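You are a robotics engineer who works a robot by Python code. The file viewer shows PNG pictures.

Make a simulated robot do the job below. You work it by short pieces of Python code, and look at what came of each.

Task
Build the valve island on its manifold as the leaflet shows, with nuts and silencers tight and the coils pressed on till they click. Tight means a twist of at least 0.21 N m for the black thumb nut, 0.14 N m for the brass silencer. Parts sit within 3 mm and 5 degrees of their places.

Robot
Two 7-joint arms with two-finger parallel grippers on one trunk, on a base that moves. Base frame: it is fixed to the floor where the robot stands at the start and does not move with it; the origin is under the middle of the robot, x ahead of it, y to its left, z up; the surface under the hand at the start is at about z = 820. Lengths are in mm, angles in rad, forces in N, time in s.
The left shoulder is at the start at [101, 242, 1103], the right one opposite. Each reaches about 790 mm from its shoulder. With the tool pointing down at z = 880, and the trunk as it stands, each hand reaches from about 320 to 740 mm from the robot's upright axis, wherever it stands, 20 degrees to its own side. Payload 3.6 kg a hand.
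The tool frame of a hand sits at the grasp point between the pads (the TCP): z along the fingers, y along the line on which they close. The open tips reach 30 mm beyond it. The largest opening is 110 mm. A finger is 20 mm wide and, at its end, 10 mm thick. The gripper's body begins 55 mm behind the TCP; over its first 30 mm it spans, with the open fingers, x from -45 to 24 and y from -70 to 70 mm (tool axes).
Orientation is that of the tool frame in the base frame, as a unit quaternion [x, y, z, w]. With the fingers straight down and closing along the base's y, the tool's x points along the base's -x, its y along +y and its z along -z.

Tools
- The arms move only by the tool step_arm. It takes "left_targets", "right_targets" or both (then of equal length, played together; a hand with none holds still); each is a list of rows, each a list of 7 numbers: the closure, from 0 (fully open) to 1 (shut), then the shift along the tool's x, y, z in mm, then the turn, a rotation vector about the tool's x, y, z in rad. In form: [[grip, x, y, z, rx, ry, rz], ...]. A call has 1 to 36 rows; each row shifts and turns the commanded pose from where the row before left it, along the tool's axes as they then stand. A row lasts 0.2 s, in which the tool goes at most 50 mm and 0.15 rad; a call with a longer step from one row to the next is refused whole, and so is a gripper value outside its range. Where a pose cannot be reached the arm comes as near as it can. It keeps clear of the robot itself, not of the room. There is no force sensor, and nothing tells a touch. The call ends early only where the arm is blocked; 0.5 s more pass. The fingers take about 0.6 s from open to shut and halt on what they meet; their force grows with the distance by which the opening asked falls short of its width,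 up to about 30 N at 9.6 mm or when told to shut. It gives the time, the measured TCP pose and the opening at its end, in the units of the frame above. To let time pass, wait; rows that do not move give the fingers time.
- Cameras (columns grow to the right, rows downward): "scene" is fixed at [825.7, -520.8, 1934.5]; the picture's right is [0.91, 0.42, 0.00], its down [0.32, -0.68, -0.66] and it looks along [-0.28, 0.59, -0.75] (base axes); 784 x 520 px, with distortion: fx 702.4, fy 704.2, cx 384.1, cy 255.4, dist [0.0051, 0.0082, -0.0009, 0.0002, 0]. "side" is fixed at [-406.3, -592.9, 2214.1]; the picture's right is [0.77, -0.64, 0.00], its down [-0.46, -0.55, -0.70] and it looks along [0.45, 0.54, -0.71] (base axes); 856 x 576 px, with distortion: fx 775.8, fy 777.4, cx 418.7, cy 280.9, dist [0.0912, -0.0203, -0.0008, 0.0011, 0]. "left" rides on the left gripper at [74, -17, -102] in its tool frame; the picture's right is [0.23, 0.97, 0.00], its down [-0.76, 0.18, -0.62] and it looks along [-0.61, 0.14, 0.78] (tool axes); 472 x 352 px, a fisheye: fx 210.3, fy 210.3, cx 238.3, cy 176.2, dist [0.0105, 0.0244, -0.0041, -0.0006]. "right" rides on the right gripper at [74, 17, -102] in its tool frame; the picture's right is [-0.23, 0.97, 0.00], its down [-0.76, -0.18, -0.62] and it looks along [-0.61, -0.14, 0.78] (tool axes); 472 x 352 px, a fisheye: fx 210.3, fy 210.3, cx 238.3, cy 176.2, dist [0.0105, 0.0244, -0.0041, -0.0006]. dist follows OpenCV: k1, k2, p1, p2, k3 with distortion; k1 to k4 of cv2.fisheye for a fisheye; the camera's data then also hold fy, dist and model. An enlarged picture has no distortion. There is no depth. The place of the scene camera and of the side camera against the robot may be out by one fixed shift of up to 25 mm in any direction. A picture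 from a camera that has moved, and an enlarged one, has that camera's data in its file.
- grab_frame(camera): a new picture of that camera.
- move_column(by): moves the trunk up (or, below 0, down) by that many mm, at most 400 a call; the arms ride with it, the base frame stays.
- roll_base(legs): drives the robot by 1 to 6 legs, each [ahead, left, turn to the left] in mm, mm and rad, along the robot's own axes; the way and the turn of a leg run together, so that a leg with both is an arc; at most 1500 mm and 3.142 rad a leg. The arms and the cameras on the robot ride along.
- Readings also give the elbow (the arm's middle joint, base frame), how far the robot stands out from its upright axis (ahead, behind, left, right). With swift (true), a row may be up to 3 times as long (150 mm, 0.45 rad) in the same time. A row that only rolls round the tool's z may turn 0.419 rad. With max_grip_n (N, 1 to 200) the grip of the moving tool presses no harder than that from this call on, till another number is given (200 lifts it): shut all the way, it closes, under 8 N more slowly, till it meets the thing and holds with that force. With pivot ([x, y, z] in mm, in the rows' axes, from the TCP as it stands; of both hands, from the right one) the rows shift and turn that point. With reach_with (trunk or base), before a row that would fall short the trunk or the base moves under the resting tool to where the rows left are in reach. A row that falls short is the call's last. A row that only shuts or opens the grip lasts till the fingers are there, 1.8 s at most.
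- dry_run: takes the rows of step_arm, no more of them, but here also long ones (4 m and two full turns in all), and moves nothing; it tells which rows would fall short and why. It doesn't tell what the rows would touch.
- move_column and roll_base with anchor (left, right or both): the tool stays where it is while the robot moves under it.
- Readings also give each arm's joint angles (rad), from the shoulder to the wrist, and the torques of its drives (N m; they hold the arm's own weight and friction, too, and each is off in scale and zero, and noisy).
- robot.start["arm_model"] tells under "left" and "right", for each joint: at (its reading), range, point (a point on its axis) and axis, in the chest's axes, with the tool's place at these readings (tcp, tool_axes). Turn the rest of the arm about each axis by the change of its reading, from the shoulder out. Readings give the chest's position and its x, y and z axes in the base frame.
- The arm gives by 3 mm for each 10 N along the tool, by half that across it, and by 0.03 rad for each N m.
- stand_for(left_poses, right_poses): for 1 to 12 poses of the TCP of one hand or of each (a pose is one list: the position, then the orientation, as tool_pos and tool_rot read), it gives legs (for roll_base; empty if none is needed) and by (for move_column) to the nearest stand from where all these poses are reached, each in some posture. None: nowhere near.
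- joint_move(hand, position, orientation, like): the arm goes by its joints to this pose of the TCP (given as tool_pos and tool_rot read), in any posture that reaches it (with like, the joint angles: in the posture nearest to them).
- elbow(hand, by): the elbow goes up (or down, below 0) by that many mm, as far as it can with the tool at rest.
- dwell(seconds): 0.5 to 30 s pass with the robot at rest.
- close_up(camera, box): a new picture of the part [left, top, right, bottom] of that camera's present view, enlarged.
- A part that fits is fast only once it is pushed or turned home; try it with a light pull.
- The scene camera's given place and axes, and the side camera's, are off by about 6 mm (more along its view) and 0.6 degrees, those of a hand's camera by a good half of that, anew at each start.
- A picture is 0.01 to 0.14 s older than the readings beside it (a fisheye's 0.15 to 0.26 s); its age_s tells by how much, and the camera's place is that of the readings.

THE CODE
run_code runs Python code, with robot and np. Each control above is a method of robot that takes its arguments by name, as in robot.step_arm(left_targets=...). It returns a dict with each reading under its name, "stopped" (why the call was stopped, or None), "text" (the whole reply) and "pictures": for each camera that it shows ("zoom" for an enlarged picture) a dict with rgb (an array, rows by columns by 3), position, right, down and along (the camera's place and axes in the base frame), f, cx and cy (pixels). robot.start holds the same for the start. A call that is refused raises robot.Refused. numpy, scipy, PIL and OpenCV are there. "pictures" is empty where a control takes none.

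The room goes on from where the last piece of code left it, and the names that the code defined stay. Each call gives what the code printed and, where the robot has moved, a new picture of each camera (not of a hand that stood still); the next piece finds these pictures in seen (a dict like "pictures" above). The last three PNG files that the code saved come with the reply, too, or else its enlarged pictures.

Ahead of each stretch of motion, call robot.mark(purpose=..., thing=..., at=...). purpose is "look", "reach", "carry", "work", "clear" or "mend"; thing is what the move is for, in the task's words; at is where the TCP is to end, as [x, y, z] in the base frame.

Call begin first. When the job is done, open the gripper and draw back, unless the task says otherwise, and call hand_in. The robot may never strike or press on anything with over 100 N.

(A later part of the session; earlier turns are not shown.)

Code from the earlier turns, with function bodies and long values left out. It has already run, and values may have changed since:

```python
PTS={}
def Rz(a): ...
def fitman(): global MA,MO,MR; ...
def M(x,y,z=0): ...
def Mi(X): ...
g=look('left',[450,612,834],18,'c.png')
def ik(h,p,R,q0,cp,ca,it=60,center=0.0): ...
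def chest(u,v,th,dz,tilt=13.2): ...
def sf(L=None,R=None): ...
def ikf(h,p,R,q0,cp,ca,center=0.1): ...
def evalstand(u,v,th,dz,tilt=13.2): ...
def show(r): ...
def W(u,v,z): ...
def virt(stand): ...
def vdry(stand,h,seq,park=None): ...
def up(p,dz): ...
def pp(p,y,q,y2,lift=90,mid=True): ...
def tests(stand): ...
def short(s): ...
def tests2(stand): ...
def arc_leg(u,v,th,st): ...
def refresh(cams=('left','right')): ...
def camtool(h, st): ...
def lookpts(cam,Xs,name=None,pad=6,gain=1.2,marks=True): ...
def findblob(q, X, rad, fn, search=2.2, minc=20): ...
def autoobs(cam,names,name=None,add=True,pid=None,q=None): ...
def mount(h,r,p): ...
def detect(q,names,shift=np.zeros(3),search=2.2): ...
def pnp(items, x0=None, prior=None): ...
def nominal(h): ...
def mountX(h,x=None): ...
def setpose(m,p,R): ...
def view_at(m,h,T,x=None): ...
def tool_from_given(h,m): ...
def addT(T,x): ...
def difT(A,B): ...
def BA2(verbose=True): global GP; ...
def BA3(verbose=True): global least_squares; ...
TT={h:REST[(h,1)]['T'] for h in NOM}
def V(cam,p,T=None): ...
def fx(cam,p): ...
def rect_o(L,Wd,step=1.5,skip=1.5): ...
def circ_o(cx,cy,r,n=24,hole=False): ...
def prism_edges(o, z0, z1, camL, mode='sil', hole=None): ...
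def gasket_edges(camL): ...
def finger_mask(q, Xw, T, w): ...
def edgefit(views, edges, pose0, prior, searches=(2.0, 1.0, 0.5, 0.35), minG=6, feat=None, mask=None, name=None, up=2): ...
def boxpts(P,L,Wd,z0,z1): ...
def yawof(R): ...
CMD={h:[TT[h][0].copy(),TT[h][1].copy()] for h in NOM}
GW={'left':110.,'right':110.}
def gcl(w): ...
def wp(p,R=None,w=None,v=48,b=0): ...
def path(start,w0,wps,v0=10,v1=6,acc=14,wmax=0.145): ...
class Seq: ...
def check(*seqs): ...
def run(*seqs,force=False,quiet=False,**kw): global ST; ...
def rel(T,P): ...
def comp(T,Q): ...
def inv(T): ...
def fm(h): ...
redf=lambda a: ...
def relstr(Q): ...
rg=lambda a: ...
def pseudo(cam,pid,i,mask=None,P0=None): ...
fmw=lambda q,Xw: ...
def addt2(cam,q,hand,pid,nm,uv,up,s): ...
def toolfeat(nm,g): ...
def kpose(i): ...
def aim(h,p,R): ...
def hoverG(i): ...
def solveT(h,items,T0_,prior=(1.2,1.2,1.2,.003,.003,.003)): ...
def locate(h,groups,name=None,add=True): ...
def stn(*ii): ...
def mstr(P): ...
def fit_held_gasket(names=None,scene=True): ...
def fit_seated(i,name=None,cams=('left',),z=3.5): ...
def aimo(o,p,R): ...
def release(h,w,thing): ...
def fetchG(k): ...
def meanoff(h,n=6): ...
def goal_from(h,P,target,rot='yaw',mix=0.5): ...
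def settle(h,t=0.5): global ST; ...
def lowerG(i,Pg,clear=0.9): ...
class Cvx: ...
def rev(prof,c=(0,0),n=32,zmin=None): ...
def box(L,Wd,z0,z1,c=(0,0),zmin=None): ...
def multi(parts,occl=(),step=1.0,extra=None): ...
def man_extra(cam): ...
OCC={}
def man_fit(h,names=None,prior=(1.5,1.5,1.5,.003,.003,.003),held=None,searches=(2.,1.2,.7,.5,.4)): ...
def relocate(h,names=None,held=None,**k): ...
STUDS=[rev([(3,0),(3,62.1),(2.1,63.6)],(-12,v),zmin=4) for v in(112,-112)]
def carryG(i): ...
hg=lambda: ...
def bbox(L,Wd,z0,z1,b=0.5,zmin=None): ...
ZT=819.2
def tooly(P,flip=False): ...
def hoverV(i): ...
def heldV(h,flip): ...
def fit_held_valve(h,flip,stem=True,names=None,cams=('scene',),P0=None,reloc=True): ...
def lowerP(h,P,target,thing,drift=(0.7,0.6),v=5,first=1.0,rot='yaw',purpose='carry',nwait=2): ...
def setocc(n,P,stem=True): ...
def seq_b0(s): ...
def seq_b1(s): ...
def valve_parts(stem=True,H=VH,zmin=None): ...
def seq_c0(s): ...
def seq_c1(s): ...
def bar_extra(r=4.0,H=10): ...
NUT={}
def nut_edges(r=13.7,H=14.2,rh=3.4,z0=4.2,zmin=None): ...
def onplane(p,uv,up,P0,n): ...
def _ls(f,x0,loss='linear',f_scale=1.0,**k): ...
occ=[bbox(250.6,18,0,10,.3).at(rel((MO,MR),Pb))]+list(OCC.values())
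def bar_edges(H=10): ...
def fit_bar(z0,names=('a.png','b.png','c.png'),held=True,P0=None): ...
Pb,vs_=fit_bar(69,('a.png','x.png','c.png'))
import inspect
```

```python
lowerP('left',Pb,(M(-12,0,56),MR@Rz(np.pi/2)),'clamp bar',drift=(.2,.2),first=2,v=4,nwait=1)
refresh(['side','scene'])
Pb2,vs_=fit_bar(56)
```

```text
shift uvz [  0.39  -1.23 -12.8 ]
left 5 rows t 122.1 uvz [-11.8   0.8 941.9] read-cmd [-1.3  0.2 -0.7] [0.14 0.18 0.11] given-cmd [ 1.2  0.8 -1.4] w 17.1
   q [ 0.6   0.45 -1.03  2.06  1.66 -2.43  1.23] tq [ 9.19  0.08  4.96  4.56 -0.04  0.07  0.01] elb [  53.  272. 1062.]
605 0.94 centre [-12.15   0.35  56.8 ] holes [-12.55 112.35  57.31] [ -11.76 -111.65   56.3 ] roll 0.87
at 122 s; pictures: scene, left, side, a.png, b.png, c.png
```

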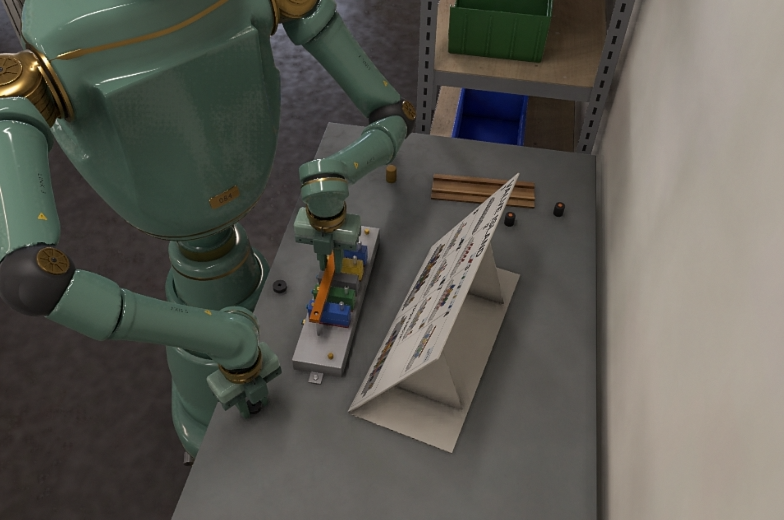

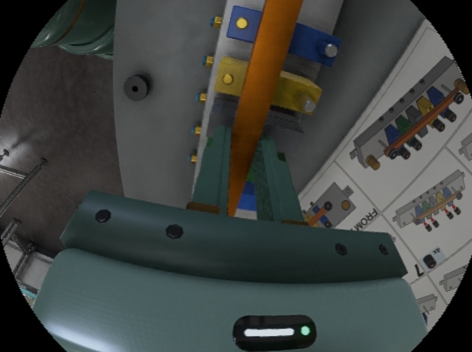

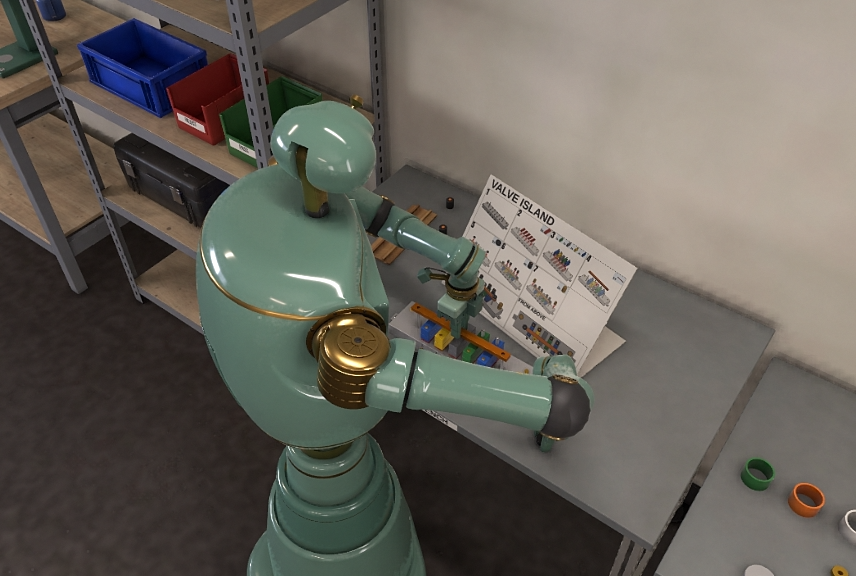

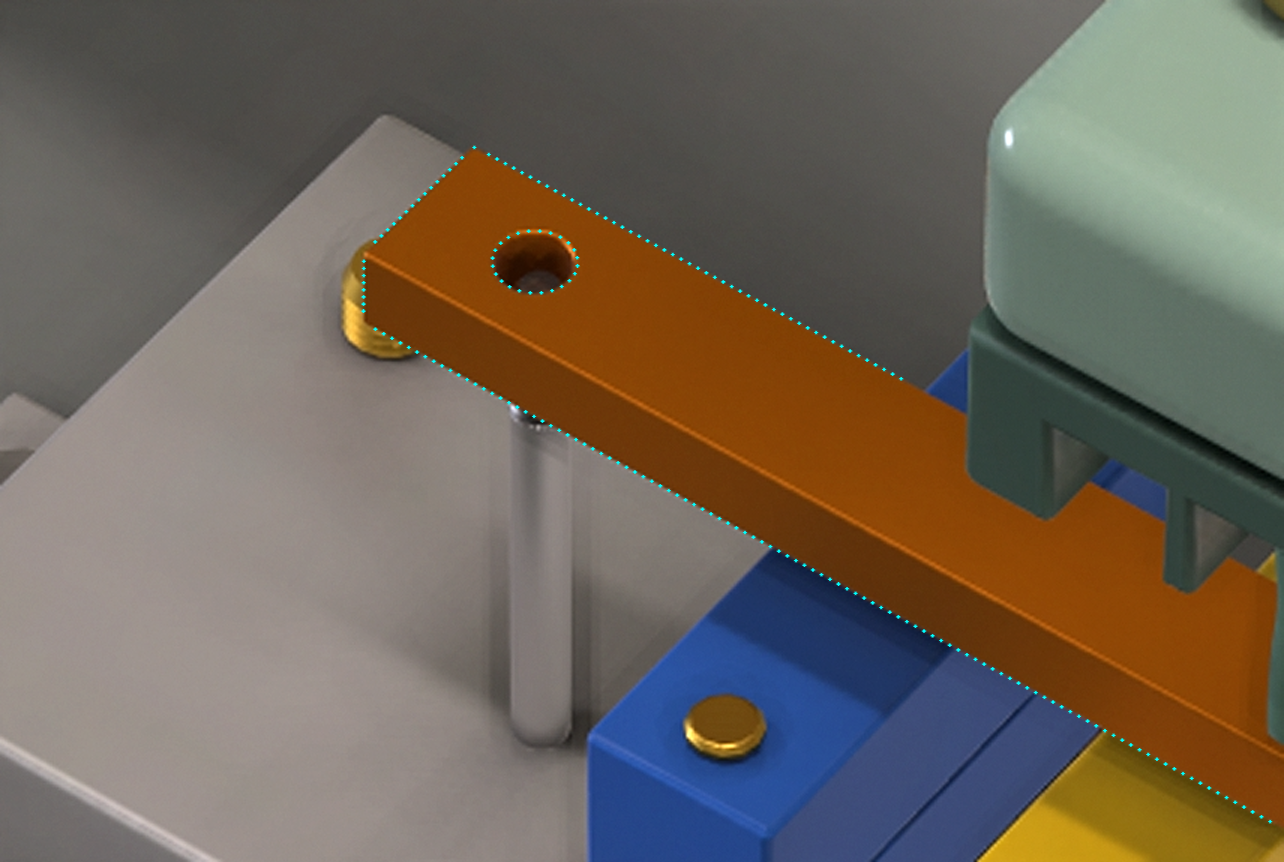

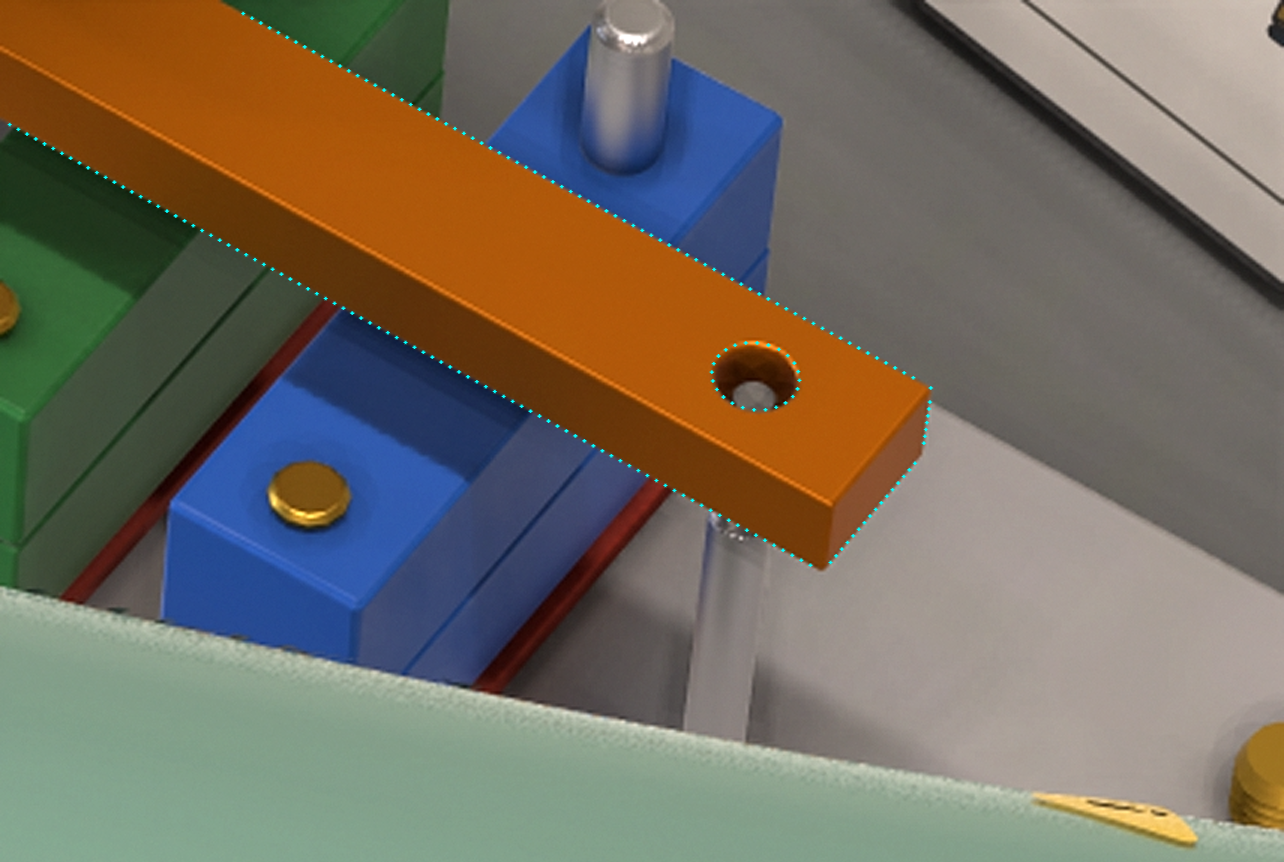

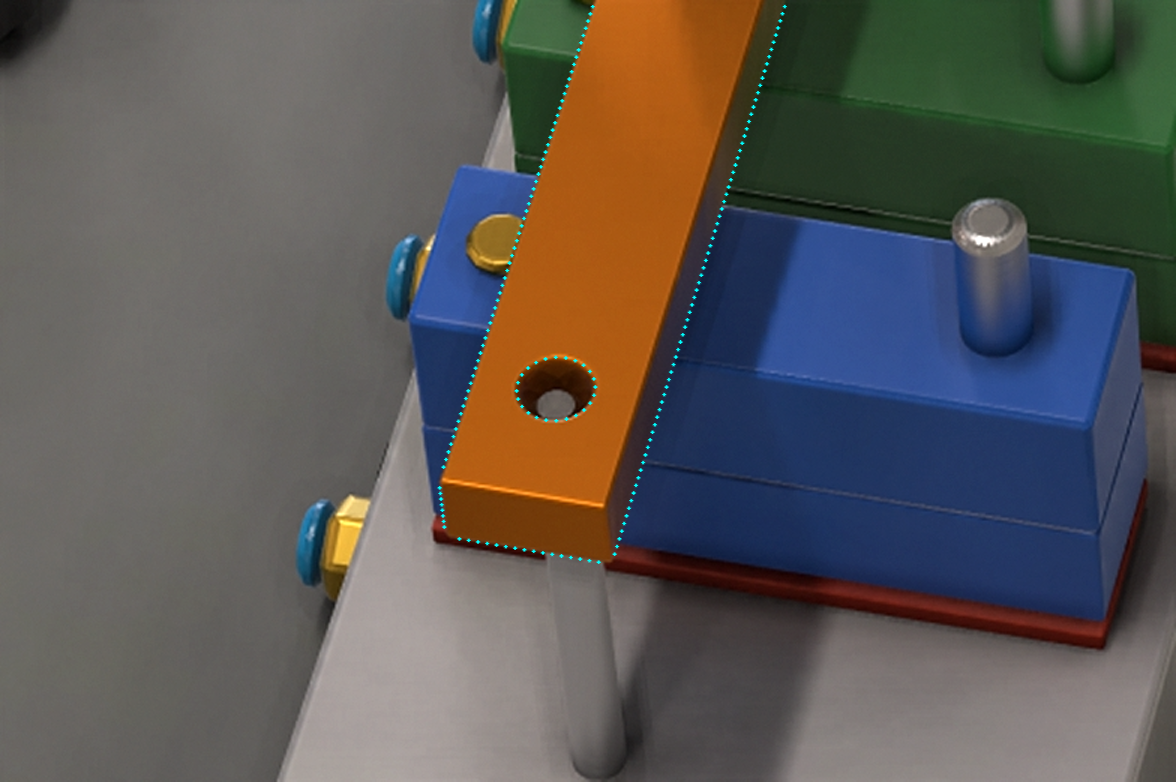

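```python
p,R=CMD['left']
pd=p+MR@[0.1,-0.2,-19.6]
robot.mark(purpose='carry',thing='clamp bar',at=list(map(float,pd)))
run(Seq('left').go(wp(pd,R,v=7),v0=4,v1=3).wait(1))
Pb3,vs_=fit_bar(38)
```

```text
left 4 rows t 123.2 uvz [-11.7   0.6 922.3] read-cmd [ 0.5 -0.2  0.3] [0.3  0.2  0.11] given-cmd [ 1.3 -0.1 -1.1] w 17.1
   q [ 0.56  0.43 -1.02  2.01  1.56 -2.37  1.14] tq [ 8.49 -1.39  3.91  3.82 -0.02  0.57  0.02] elb [  39.  278. 1051.]
565 0.95 centre [-11.55  -0.65  38.41] holes [-11.84 111.35  38.35] [ -11.25 -112.65   38.46] roll 0.71
at 123 s; pictures: scene, left, side, a.png, b.png, c.png
```

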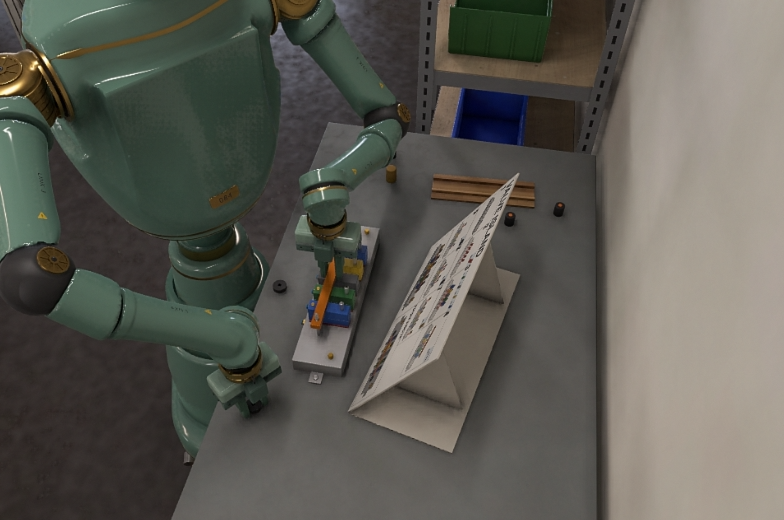

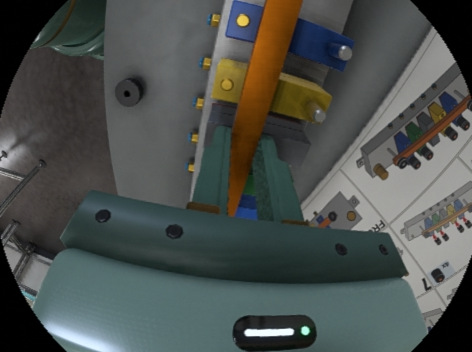

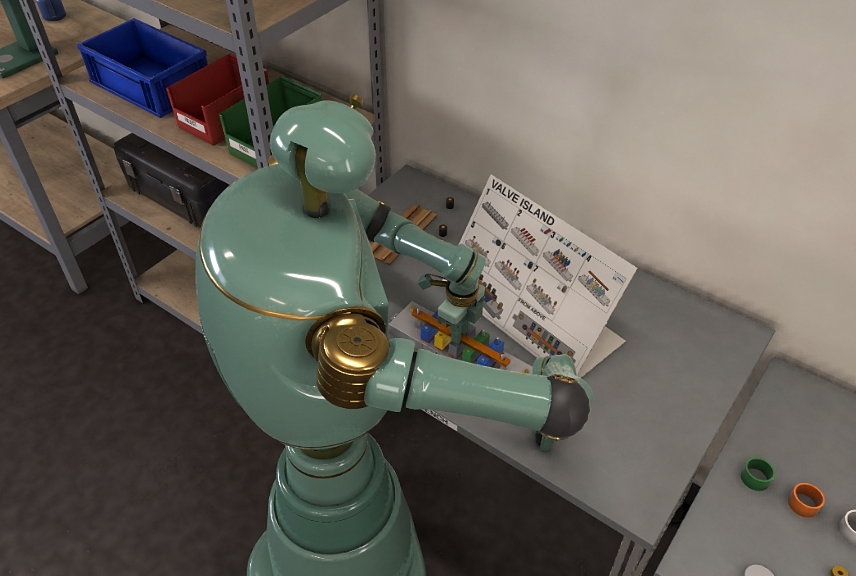

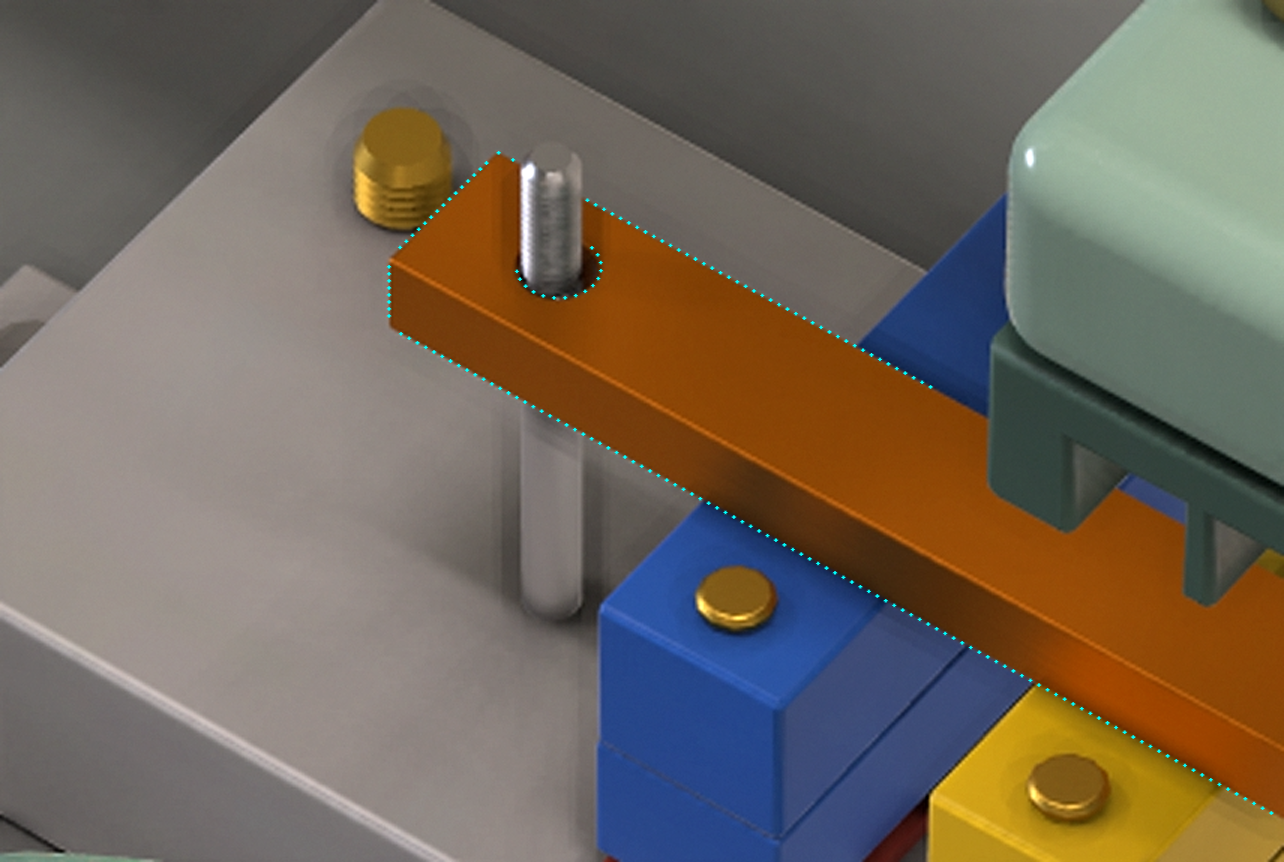

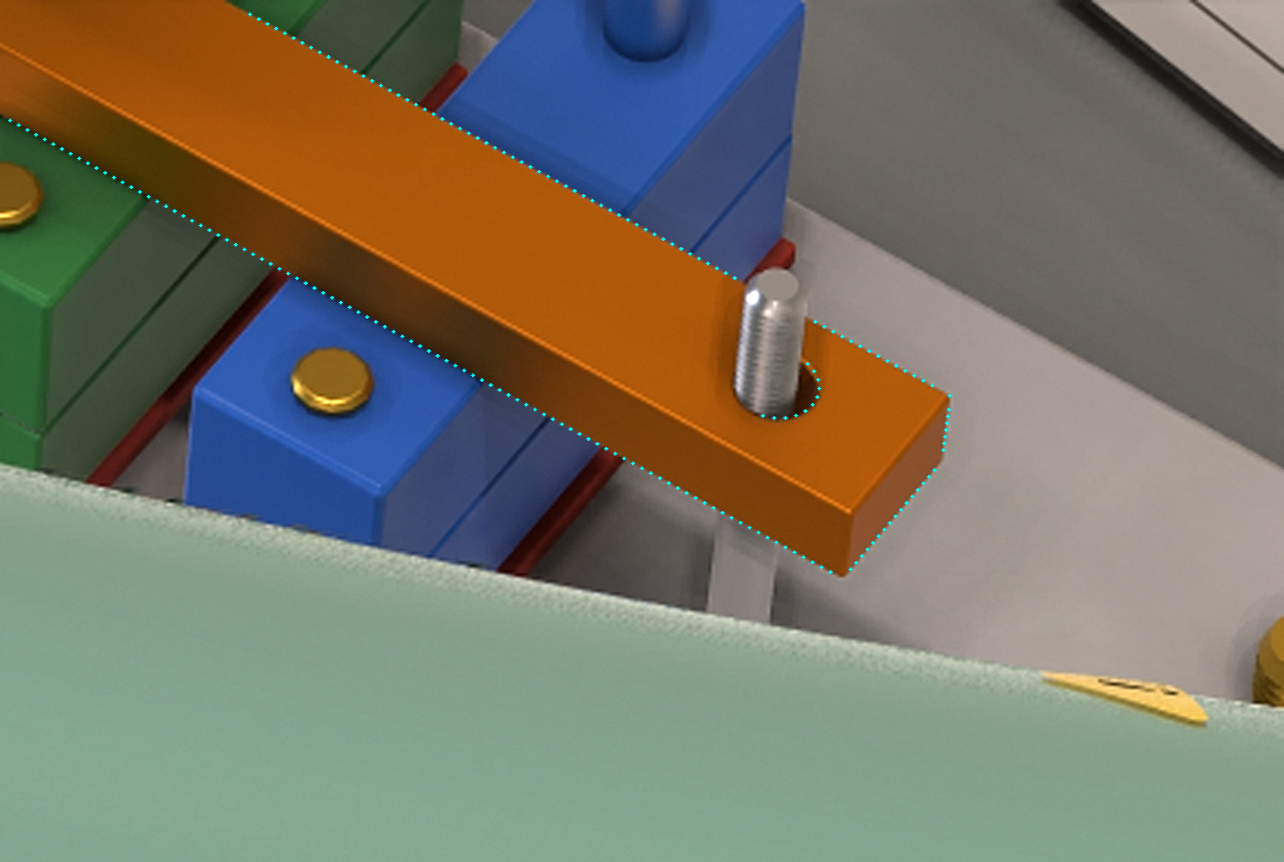

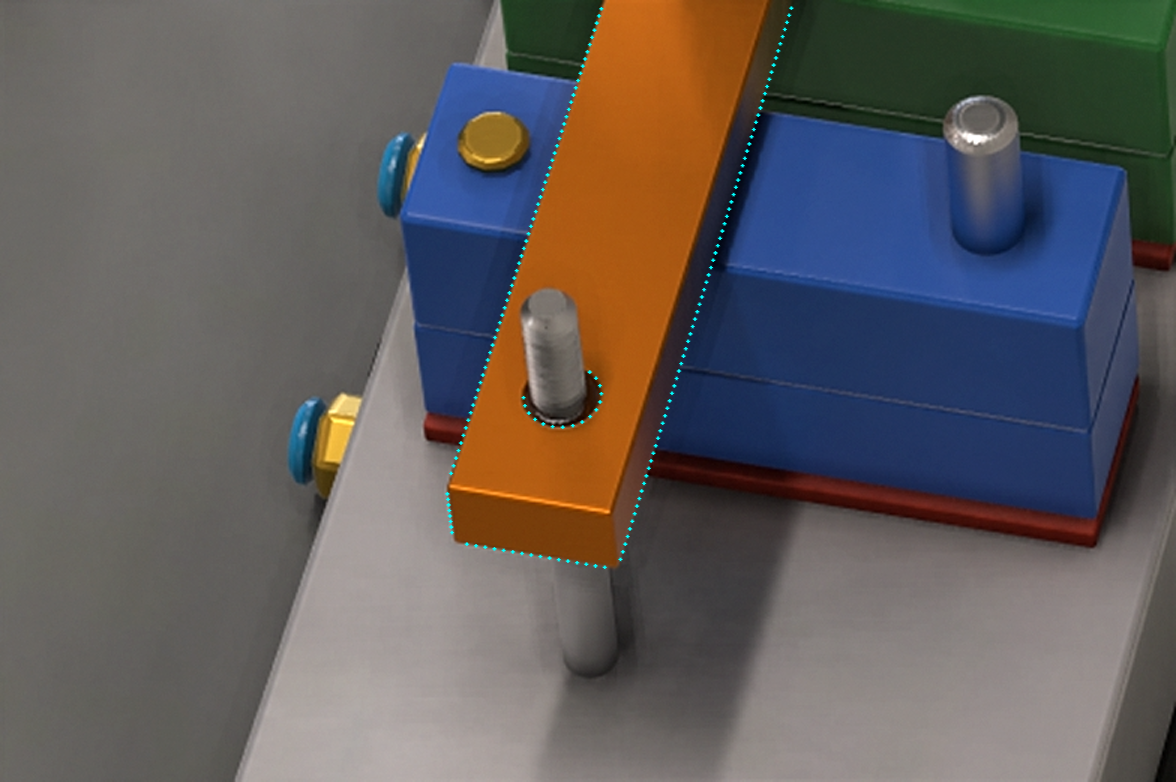

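```python
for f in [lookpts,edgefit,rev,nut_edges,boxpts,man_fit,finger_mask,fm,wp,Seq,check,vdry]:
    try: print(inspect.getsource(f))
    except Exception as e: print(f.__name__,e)
print(PTS,NUT)
c2=np.array(PTS['C2']);c3=np.array(PTS['C3'])
a=lookpts('scene',np.r_[boxpts((c2,MR),40,40,-30,10),boxpts((c3,MR),40,40,-30,10)],'a.png',pad=3,gain=1.8)
b=lookpts('side',np.r_[boxpts((c2,MR),40,40,-30,10),boxpts((c3,MR),40,40,-30,10)],'b.png',pad=3,gain=1.8)
```

```text
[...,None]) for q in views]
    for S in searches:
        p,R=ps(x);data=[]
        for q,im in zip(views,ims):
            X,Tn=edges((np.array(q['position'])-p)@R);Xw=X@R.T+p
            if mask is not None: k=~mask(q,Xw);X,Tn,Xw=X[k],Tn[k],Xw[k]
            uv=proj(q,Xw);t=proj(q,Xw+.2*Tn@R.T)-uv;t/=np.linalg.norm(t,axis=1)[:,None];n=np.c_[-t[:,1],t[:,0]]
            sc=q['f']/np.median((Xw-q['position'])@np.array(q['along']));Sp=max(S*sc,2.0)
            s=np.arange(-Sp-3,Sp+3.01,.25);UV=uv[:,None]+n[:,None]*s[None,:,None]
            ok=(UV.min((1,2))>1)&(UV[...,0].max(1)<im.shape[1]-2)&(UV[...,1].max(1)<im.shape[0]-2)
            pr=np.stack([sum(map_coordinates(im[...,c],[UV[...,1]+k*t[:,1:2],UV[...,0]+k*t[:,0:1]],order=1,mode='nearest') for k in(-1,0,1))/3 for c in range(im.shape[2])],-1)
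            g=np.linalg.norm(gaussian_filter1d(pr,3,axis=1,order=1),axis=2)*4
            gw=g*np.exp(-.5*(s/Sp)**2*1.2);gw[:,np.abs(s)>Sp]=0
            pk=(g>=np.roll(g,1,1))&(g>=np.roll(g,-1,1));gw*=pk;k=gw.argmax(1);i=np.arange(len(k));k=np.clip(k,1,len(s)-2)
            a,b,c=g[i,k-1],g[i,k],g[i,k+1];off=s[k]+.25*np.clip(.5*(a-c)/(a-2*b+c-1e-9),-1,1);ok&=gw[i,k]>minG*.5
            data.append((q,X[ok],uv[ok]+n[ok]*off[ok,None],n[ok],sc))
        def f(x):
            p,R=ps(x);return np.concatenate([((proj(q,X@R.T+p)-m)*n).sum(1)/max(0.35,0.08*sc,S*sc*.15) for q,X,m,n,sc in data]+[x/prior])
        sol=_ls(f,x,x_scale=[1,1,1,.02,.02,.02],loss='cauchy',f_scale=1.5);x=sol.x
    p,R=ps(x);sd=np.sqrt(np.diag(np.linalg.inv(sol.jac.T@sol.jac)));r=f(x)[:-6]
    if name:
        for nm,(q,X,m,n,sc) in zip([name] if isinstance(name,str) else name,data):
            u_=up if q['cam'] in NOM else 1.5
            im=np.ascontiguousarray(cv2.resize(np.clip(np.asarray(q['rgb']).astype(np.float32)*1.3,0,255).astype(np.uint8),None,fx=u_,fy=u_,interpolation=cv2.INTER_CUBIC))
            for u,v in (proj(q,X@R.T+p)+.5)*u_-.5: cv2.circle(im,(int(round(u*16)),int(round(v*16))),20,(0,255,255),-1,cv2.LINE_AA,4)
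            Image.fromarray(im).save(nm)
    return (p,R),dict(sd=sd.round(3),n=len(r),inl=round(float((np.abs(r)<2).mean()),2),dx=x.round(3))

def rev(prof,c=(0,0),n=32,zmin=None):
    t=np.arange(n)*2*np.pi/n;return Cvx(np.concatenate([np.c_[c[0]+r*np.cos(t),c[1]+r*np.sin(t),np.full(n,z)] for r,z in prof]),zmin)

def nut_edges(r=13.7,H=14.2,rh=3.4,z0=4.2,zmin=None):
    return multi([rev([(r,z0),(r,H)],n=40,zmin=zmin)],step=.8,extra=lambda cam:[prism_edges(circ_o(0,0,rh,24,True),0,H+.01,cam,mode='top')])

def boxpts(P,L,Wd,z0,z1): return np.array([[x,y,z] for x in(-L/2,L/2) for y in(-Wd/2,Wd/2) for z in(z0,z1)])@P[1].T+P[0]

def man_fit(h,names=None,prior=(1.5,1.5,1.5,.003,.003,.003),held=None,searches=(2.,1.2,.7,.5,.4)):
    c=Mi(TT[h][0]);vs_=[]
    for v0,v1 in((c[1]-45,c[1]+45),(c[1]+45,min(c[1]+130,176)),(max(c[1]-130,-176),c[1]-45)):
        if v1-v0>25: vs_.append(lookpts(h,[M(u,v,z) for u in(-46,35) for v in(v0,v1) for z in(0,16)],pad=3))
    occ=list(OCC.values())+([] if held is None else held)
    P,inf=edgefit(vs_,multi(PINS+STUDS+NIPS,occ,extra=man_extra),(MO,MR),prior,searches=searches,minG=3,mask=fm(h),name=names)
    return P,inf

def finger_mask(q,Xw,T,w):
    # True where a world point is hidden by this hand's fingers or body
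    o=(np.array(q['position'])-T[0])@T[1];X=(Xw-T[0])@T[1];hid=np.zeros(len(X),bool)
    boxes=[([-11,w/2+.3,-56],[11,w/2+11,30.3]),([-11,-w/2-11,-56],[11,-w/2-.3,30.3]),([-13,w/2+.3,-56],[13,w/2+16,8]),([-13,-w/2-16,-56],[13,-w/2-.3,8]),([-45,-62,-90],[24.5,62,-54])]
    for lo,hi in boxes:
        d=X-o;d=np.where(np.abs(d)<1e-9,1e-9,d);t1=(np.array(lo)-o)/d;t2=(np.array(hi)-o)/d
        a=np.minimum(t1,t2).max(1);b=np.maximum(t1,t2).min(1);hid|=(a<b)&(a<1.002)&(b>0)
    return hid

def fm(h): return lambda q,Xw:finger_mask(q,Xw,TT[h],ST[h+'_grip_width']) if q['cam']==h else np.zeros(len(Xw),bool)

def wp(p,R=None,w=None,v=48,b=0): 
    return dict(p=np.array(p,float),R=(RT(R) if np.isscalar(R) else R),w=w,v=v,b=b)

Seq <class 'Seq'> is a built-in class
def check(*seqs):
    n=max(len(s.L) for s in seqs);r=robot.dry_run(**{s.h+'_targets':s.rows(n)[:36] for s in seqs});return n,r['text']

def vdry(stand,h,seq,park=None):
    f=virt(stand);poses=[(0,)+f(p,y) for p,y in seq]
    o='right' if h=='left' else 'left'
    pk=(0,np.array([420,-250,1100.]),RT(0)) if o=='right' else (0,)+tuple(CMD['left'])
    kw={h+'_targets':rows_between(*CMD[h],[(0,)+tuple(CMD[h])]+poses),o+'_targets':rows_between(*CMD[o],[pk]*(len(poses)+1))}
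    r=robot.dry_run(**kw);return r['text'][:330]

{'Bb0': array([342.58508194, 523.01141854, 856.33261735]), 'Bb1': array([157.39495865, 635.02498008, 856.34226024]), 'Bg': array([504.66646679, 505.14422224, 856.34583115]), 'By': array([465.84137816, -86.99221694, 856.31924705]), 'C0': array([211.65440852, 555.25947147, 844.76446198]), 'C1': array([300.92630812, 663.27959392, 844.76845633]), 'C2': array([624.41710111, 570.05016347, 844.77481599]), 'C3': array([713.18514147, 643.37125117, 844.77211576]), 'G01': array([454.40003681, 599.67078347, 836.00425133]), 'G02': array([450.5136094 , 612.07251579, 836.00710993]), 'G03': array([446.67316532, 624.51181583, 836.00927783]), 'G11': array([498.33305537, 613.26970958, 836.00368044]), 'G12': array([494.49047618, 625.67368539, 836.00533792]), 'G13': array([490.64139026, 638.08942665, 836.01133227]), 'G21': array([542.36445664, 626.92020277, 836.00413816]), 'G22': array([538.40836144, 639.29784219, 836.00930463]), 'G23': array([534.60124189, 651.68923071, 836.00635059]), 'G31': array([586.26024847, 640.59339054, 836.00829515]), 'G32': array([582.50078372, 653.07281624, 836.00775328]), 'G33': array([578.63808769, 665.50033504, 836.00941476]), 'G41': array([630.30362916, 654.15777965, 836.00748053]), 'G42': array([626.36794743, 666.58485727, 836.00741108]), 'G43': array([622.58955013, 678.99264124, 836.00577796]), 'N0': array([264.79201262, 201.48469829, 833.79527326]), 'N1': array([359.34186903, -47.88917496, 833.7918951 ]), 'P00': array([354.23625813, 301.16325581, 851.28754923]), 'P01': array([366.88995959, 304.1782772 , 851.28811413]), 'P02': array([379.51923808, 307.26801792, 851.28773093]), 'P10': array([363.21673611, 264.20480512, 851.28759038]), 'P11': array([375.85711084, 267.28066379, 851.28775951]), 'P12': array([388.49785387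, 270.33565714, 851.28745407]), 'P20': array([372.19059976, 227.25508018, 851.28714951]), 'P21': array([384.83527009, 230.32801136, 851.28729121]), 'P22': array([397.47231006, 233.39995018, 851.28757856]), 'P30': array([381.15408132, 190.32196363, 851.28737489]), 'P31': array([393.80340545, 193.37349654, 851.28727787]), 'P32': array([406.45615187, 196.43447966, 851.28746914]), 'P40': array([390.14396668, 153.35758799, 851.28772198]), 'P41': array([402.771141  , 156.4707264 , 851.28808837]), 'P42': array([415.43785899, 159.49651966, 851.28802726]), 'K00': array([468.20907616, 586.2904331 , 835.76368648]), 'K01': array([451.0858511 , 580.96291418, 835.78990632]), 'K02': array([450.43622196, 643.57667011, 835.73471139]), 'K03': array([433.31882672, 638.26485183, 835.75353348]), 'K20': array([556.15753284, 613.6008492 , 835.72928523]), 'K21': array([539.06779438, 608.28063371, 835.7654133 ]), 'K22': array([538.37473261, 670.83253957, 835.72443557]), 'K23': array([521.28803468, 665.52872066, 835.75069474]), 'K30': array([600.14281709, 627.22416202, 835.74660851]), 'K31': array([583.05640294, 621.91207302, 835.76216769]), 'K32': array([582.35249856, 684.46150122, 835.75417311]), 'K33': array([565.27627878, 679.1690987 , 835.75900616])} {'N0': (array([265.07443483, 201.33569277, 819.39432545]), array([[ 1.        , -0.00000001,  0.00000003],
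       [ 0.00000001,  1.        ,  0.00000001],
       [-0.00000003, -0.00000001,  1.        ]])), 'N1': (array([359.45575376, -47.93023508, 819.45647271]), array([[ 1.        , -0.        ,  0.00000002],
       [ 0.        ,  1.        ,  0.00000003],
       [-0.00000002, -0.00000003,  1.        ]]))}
at 123 s; pictures: a.png, b.png
```

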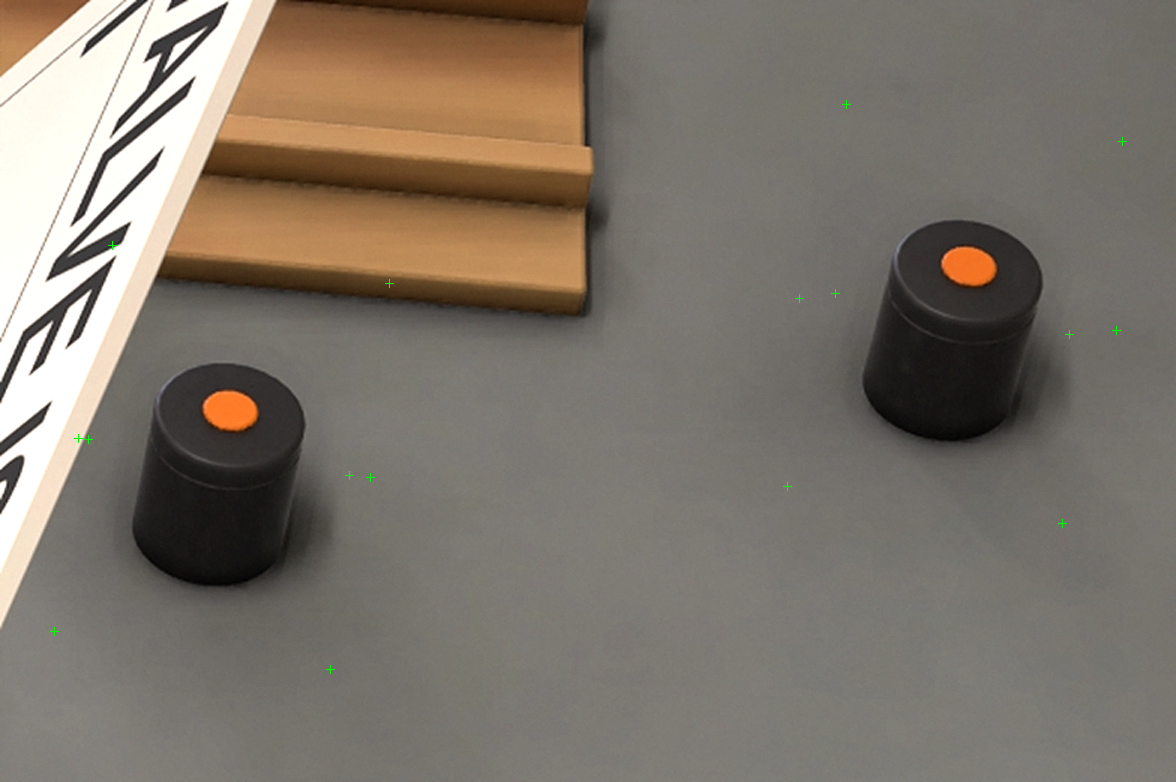

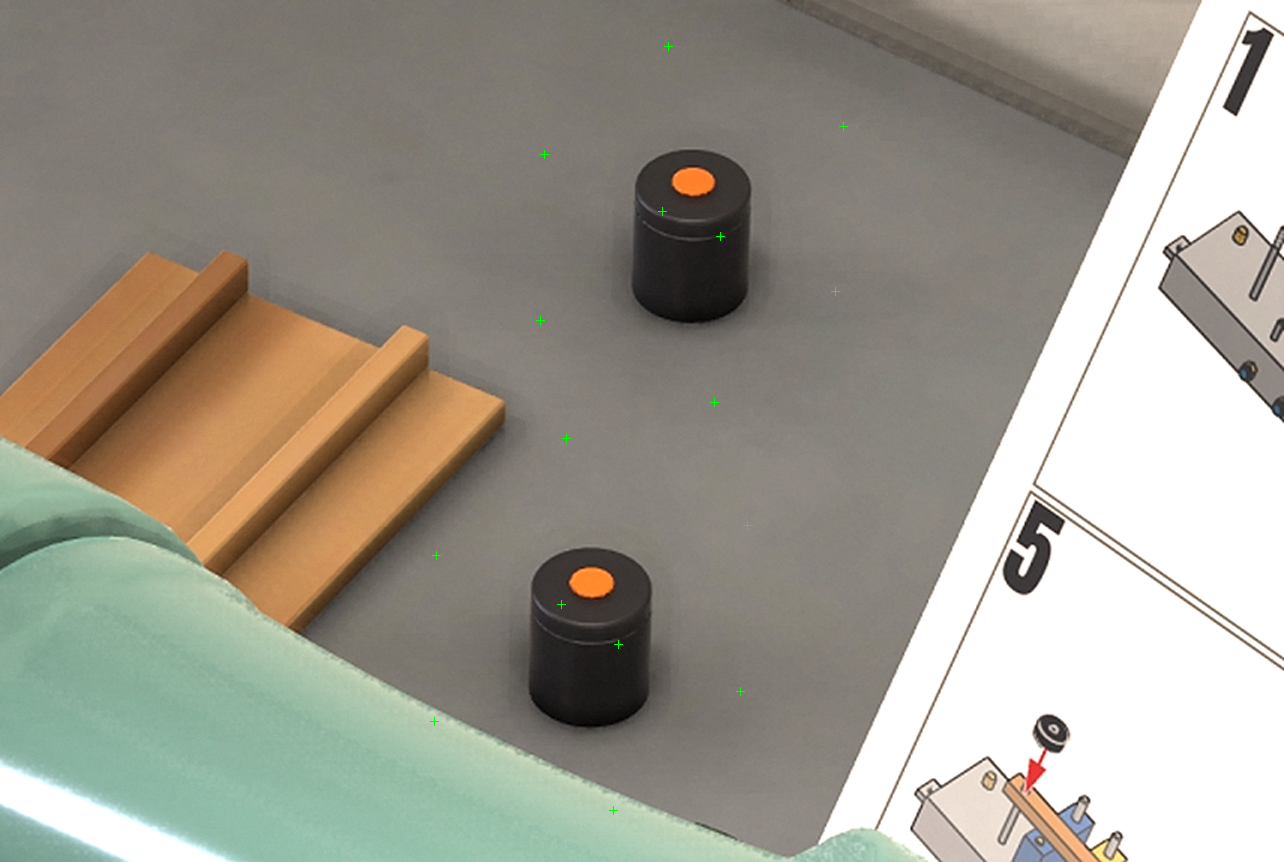

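```python
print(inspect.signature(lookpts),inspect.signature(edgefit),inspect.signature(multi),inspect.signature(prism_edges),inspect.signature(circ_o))
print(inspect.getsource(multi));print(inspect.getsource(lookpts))
def coil_edges(r=11,H=25,rd=4,zd=25.6,zmin=None):
    return multi([rev([(r-.5,0),(r,.5),(r,H-.7),(r-.7,H)],n=48,zmin=zmin)],step=.8,extra=lambda cam:[prism_edges(circ_o(0,0,rd,24,True),0,zd,cam,mode='top')])
COIL={}
for nm in('C2','C3'):
    c=np.array(PTS[nm]);vs_=[lookpts(k,boxpts((c,MR),34,34,-30,6),pad=3) for k in('scene','side')]
    best=[]
    for r in(10.5,10.75,11,11.25):
        for H in(24.5,25,25.5):
            P,inf=edgefit(vs_,coil_edges(r,H,zd=H+.5),(np.r_[c[:2],ZT+.2],np.eye(3)),[2,2,1,1e-4,1e-4,1e-4],searches=(1.5,.8,.5),minG=3)
            best.append((inf['inl'],r,H,P[0].round(2)))
    print(nm,sorted(best,key=lambda t:-t[0])[:4])
P,inf=edgefit(vs_,coil_edges(11,25,zd=25.5),(np.r_[c[:2],ZT+.2],np.eye(3)),[2,2,1,1e-4,1e-4,1e-4],searches=(1.5,.8,.5),minG=3,name=['a.png','b.png'])
```

```text
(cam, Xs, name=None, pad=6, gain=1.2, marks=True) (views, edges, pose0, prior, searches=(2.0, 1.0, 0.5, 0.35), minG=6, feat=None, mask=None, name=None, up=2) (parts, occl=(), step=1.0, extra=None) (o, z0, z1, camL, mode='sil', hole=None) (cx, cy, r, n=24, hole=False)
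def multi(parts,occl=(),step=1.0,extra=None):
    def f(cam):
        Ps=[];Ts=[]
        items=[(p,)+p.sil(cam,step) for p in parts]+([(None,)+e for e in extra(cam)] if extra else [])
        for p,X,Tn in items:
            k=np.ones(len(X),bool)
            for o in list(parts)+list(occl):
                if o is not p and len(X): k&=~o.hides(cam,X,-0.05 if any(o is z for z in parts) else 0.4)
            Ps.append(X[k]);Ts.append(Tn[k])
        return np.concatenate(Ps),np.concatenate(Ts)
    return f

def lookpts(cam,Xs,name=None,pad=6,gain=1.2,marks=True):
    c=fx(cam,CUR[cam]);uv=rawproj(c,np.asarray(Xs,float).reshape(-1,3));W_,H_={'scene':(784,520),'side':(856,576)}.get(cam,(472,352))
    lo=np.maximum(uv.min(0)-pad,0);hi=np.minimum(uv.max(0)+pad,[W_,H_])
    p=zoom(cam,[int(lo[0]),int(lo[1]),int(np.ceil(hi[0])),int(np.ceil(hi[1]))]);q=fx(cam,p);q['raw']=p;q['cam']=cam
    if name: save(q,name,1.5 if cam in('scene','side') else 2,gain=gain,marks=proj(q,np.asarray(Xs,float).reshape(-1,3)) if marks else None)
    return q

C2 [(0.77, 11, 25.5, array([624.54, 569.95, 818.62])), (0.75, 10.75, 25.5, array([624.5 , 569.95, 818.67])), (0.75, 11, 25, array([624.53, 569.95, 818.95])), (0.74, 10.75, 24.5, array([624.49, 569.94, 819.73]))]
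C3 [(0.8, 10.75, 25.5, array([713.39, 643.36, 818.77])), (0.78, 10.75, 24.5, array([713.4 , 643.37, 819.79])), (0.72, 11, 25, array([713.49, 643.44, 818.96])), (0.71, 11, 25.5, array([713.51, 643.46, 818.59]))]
at 123 s; pictures: a.png, b.png
```

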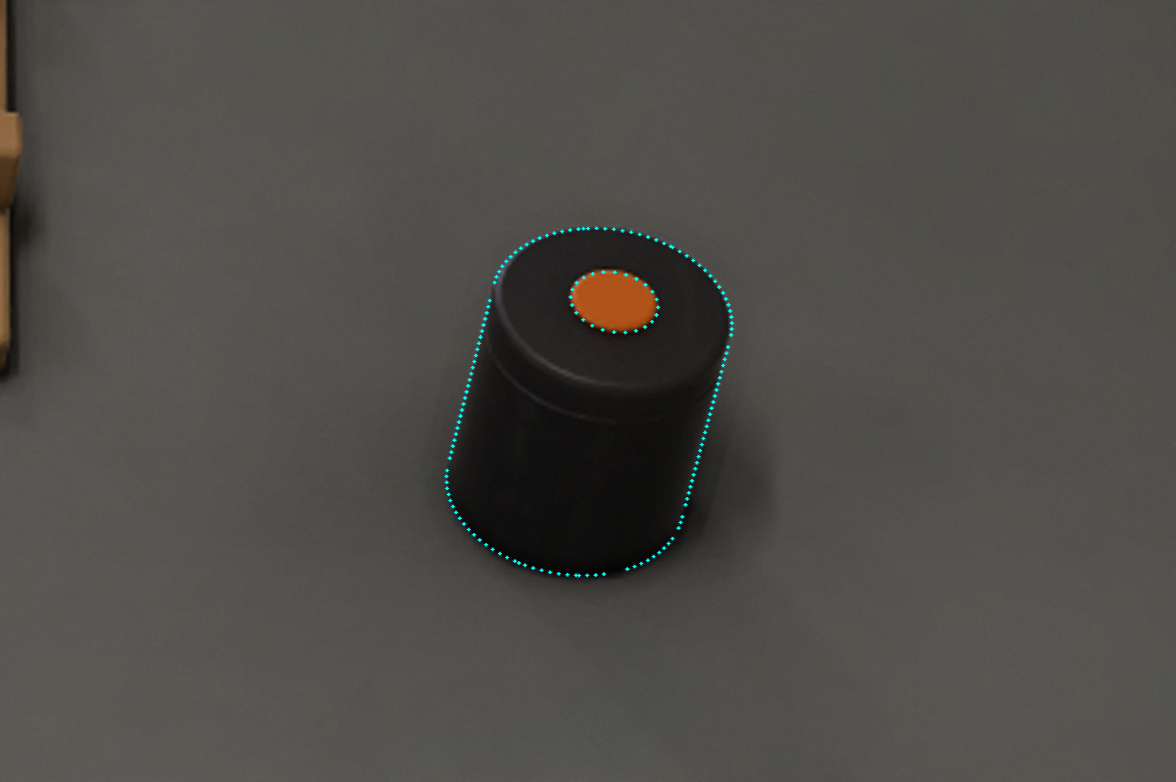

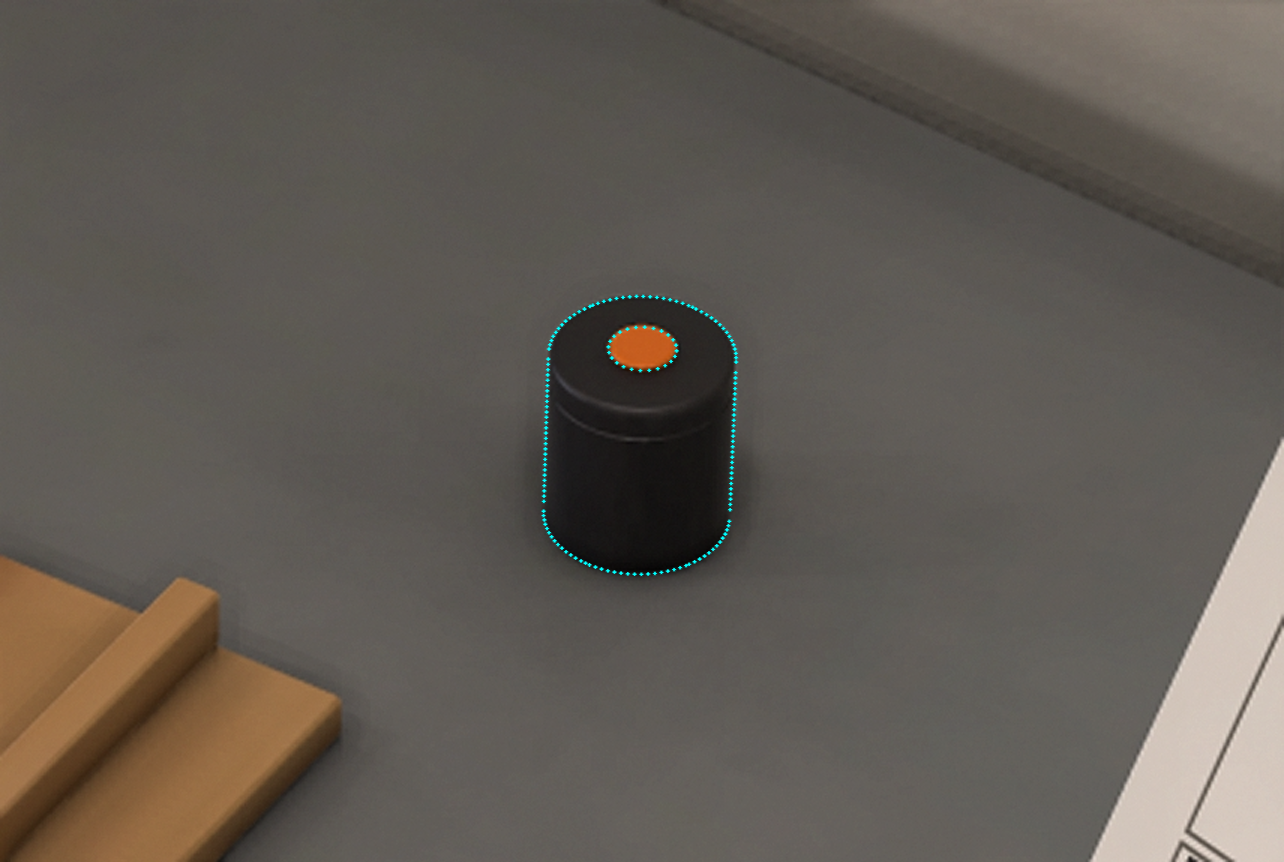

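```python
print({k:meanoff(k).round(3) for k in('left','right')})
release('left',27)
p,R=CMD['left'];c=np.array(PTS['C1']);g=np.r_[c[:2],858.3]
sl=Seq('left').go(wp(up(p,48),R,v=25,b=25),wp(W(5,250,965),R,w=38,b=60),wp(up(g,62),R,w=38,b=25),wp(g,R,w=38,v=14),v0=8,v1=4).grip(0)
pr,Rr=CMD['right'];hv=W(-12,-112,952.5)+MR@[.6,-.3,0]
sr=Seq('right').wait(1).go(wp(up(pr,60),Rr,v=30,b=30),wp(W(-45,-175,968),-8,v=36,b=30),wp(up(hv,8),3,v=20,b=6),wp(hv,3,v=6),v0=6,v1=3)
print(len(sl.L),len(sr.L),check(sl,sr))
for a,b in zip(sl.L,sr.L): print((Mi(a[1])+[0,0,MO[2]]).round(0),round(a[0]),(Mi(b[1])+[0,0,MO[2]]).round(0))
```

```text
{'left': array([ 0.313, -1.333, -0.945, -0.003, -0.002,  0.003]), 'right': array([-0.607,  0.094,  0.731,  0.001, -0.002,  0.006])}
Traceback (most recent call last):
  File "code82", line 2, in <module>
    release('left',27)
    ~~~~~~~^^^^^^^^^^^
TypeError: release() missing 1 required positional argument: 'thing'
at 123 s; pictures: none, as the robot has not moved
```

```python
release('left',27,'clamp bar')
p,R=CMD['left'];c=np.array(PTS['C1']);g=np.r_[c[:2],858.3]+[-.3,1,0]
sl=Seq('left').go(wp(up(p,48),R,v=25,b=25),wp(W(5,250,965),R,w=38,b=60),wp(up(g,62),R,w=38,b=25),wp(g,R,w=38,v=14),v0=8,v1=4).grip(0)
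pr,Rr=CMD['right'];hv=W(-12,-112,952.5)+MR@[.6,-.3,0]
sr=Seq('right').wait(1).go(wp(up(pr,60),Rr,v=30,b=30),wp(W(-45,-175,968),-8,v=36,b=30),wp(up(hv,8),3,v=20,b=6),wp(hv,3,v=6),v0=6,v1=3)
print(len(sl.L),len(sr.L),check(sl,sr))
for a,b in zip(sl.L,sr.L): print((Mi(a[1])+[0,0,MO[2]]).round(0),round(a[0]),(Mi(b[1])+[0,0,MO[2]]).round(0))
```

```text
18 13 (18, 'left hand would fall short: row 6, 7, 8, 9, 10, 11 (row 6: joint 4 at its end (1 is at the shoulder); short by 8.0 mm and 0.0 rad; another posture of the arm reaches the last pose; with reach_with the robot looks for a place from which the rows are in reach)')
[-12.   1. 937.] 27 [ -91. -264.  853.]
[-11.   4. 961.] 27 [ -91. -264.  864.]
[-10.  32. 970.] 28 [ -91. -264.  887.]
[ -7.  75. 969.] 30 [ -87. -256.  913.]
[ -4. 123. 968.] 32 [ -75. -233.  932.]
[ -0. 171. 967.] 35 [ -61. -207.  948.]
[  3. 219. 965.] 37 [ -49. -183.  961.]
[  6. 266. 960.] 38 [ -40. -166.  965.]
[ 10. 313. 950.] 38 [ -32. -150.  965.]
[ 14. 360. 939.] 38 [ -23. -134.  963.]
[ 17. 401. 930.] 38 [ -15. -119.  961.]
[ 20. 428. 922.] 38 [ -12. -113.  958.]
[ 20. 439. 910.] 38 [ -11. -112.  952.]
at 124 s; pictures: scene, left, side
```

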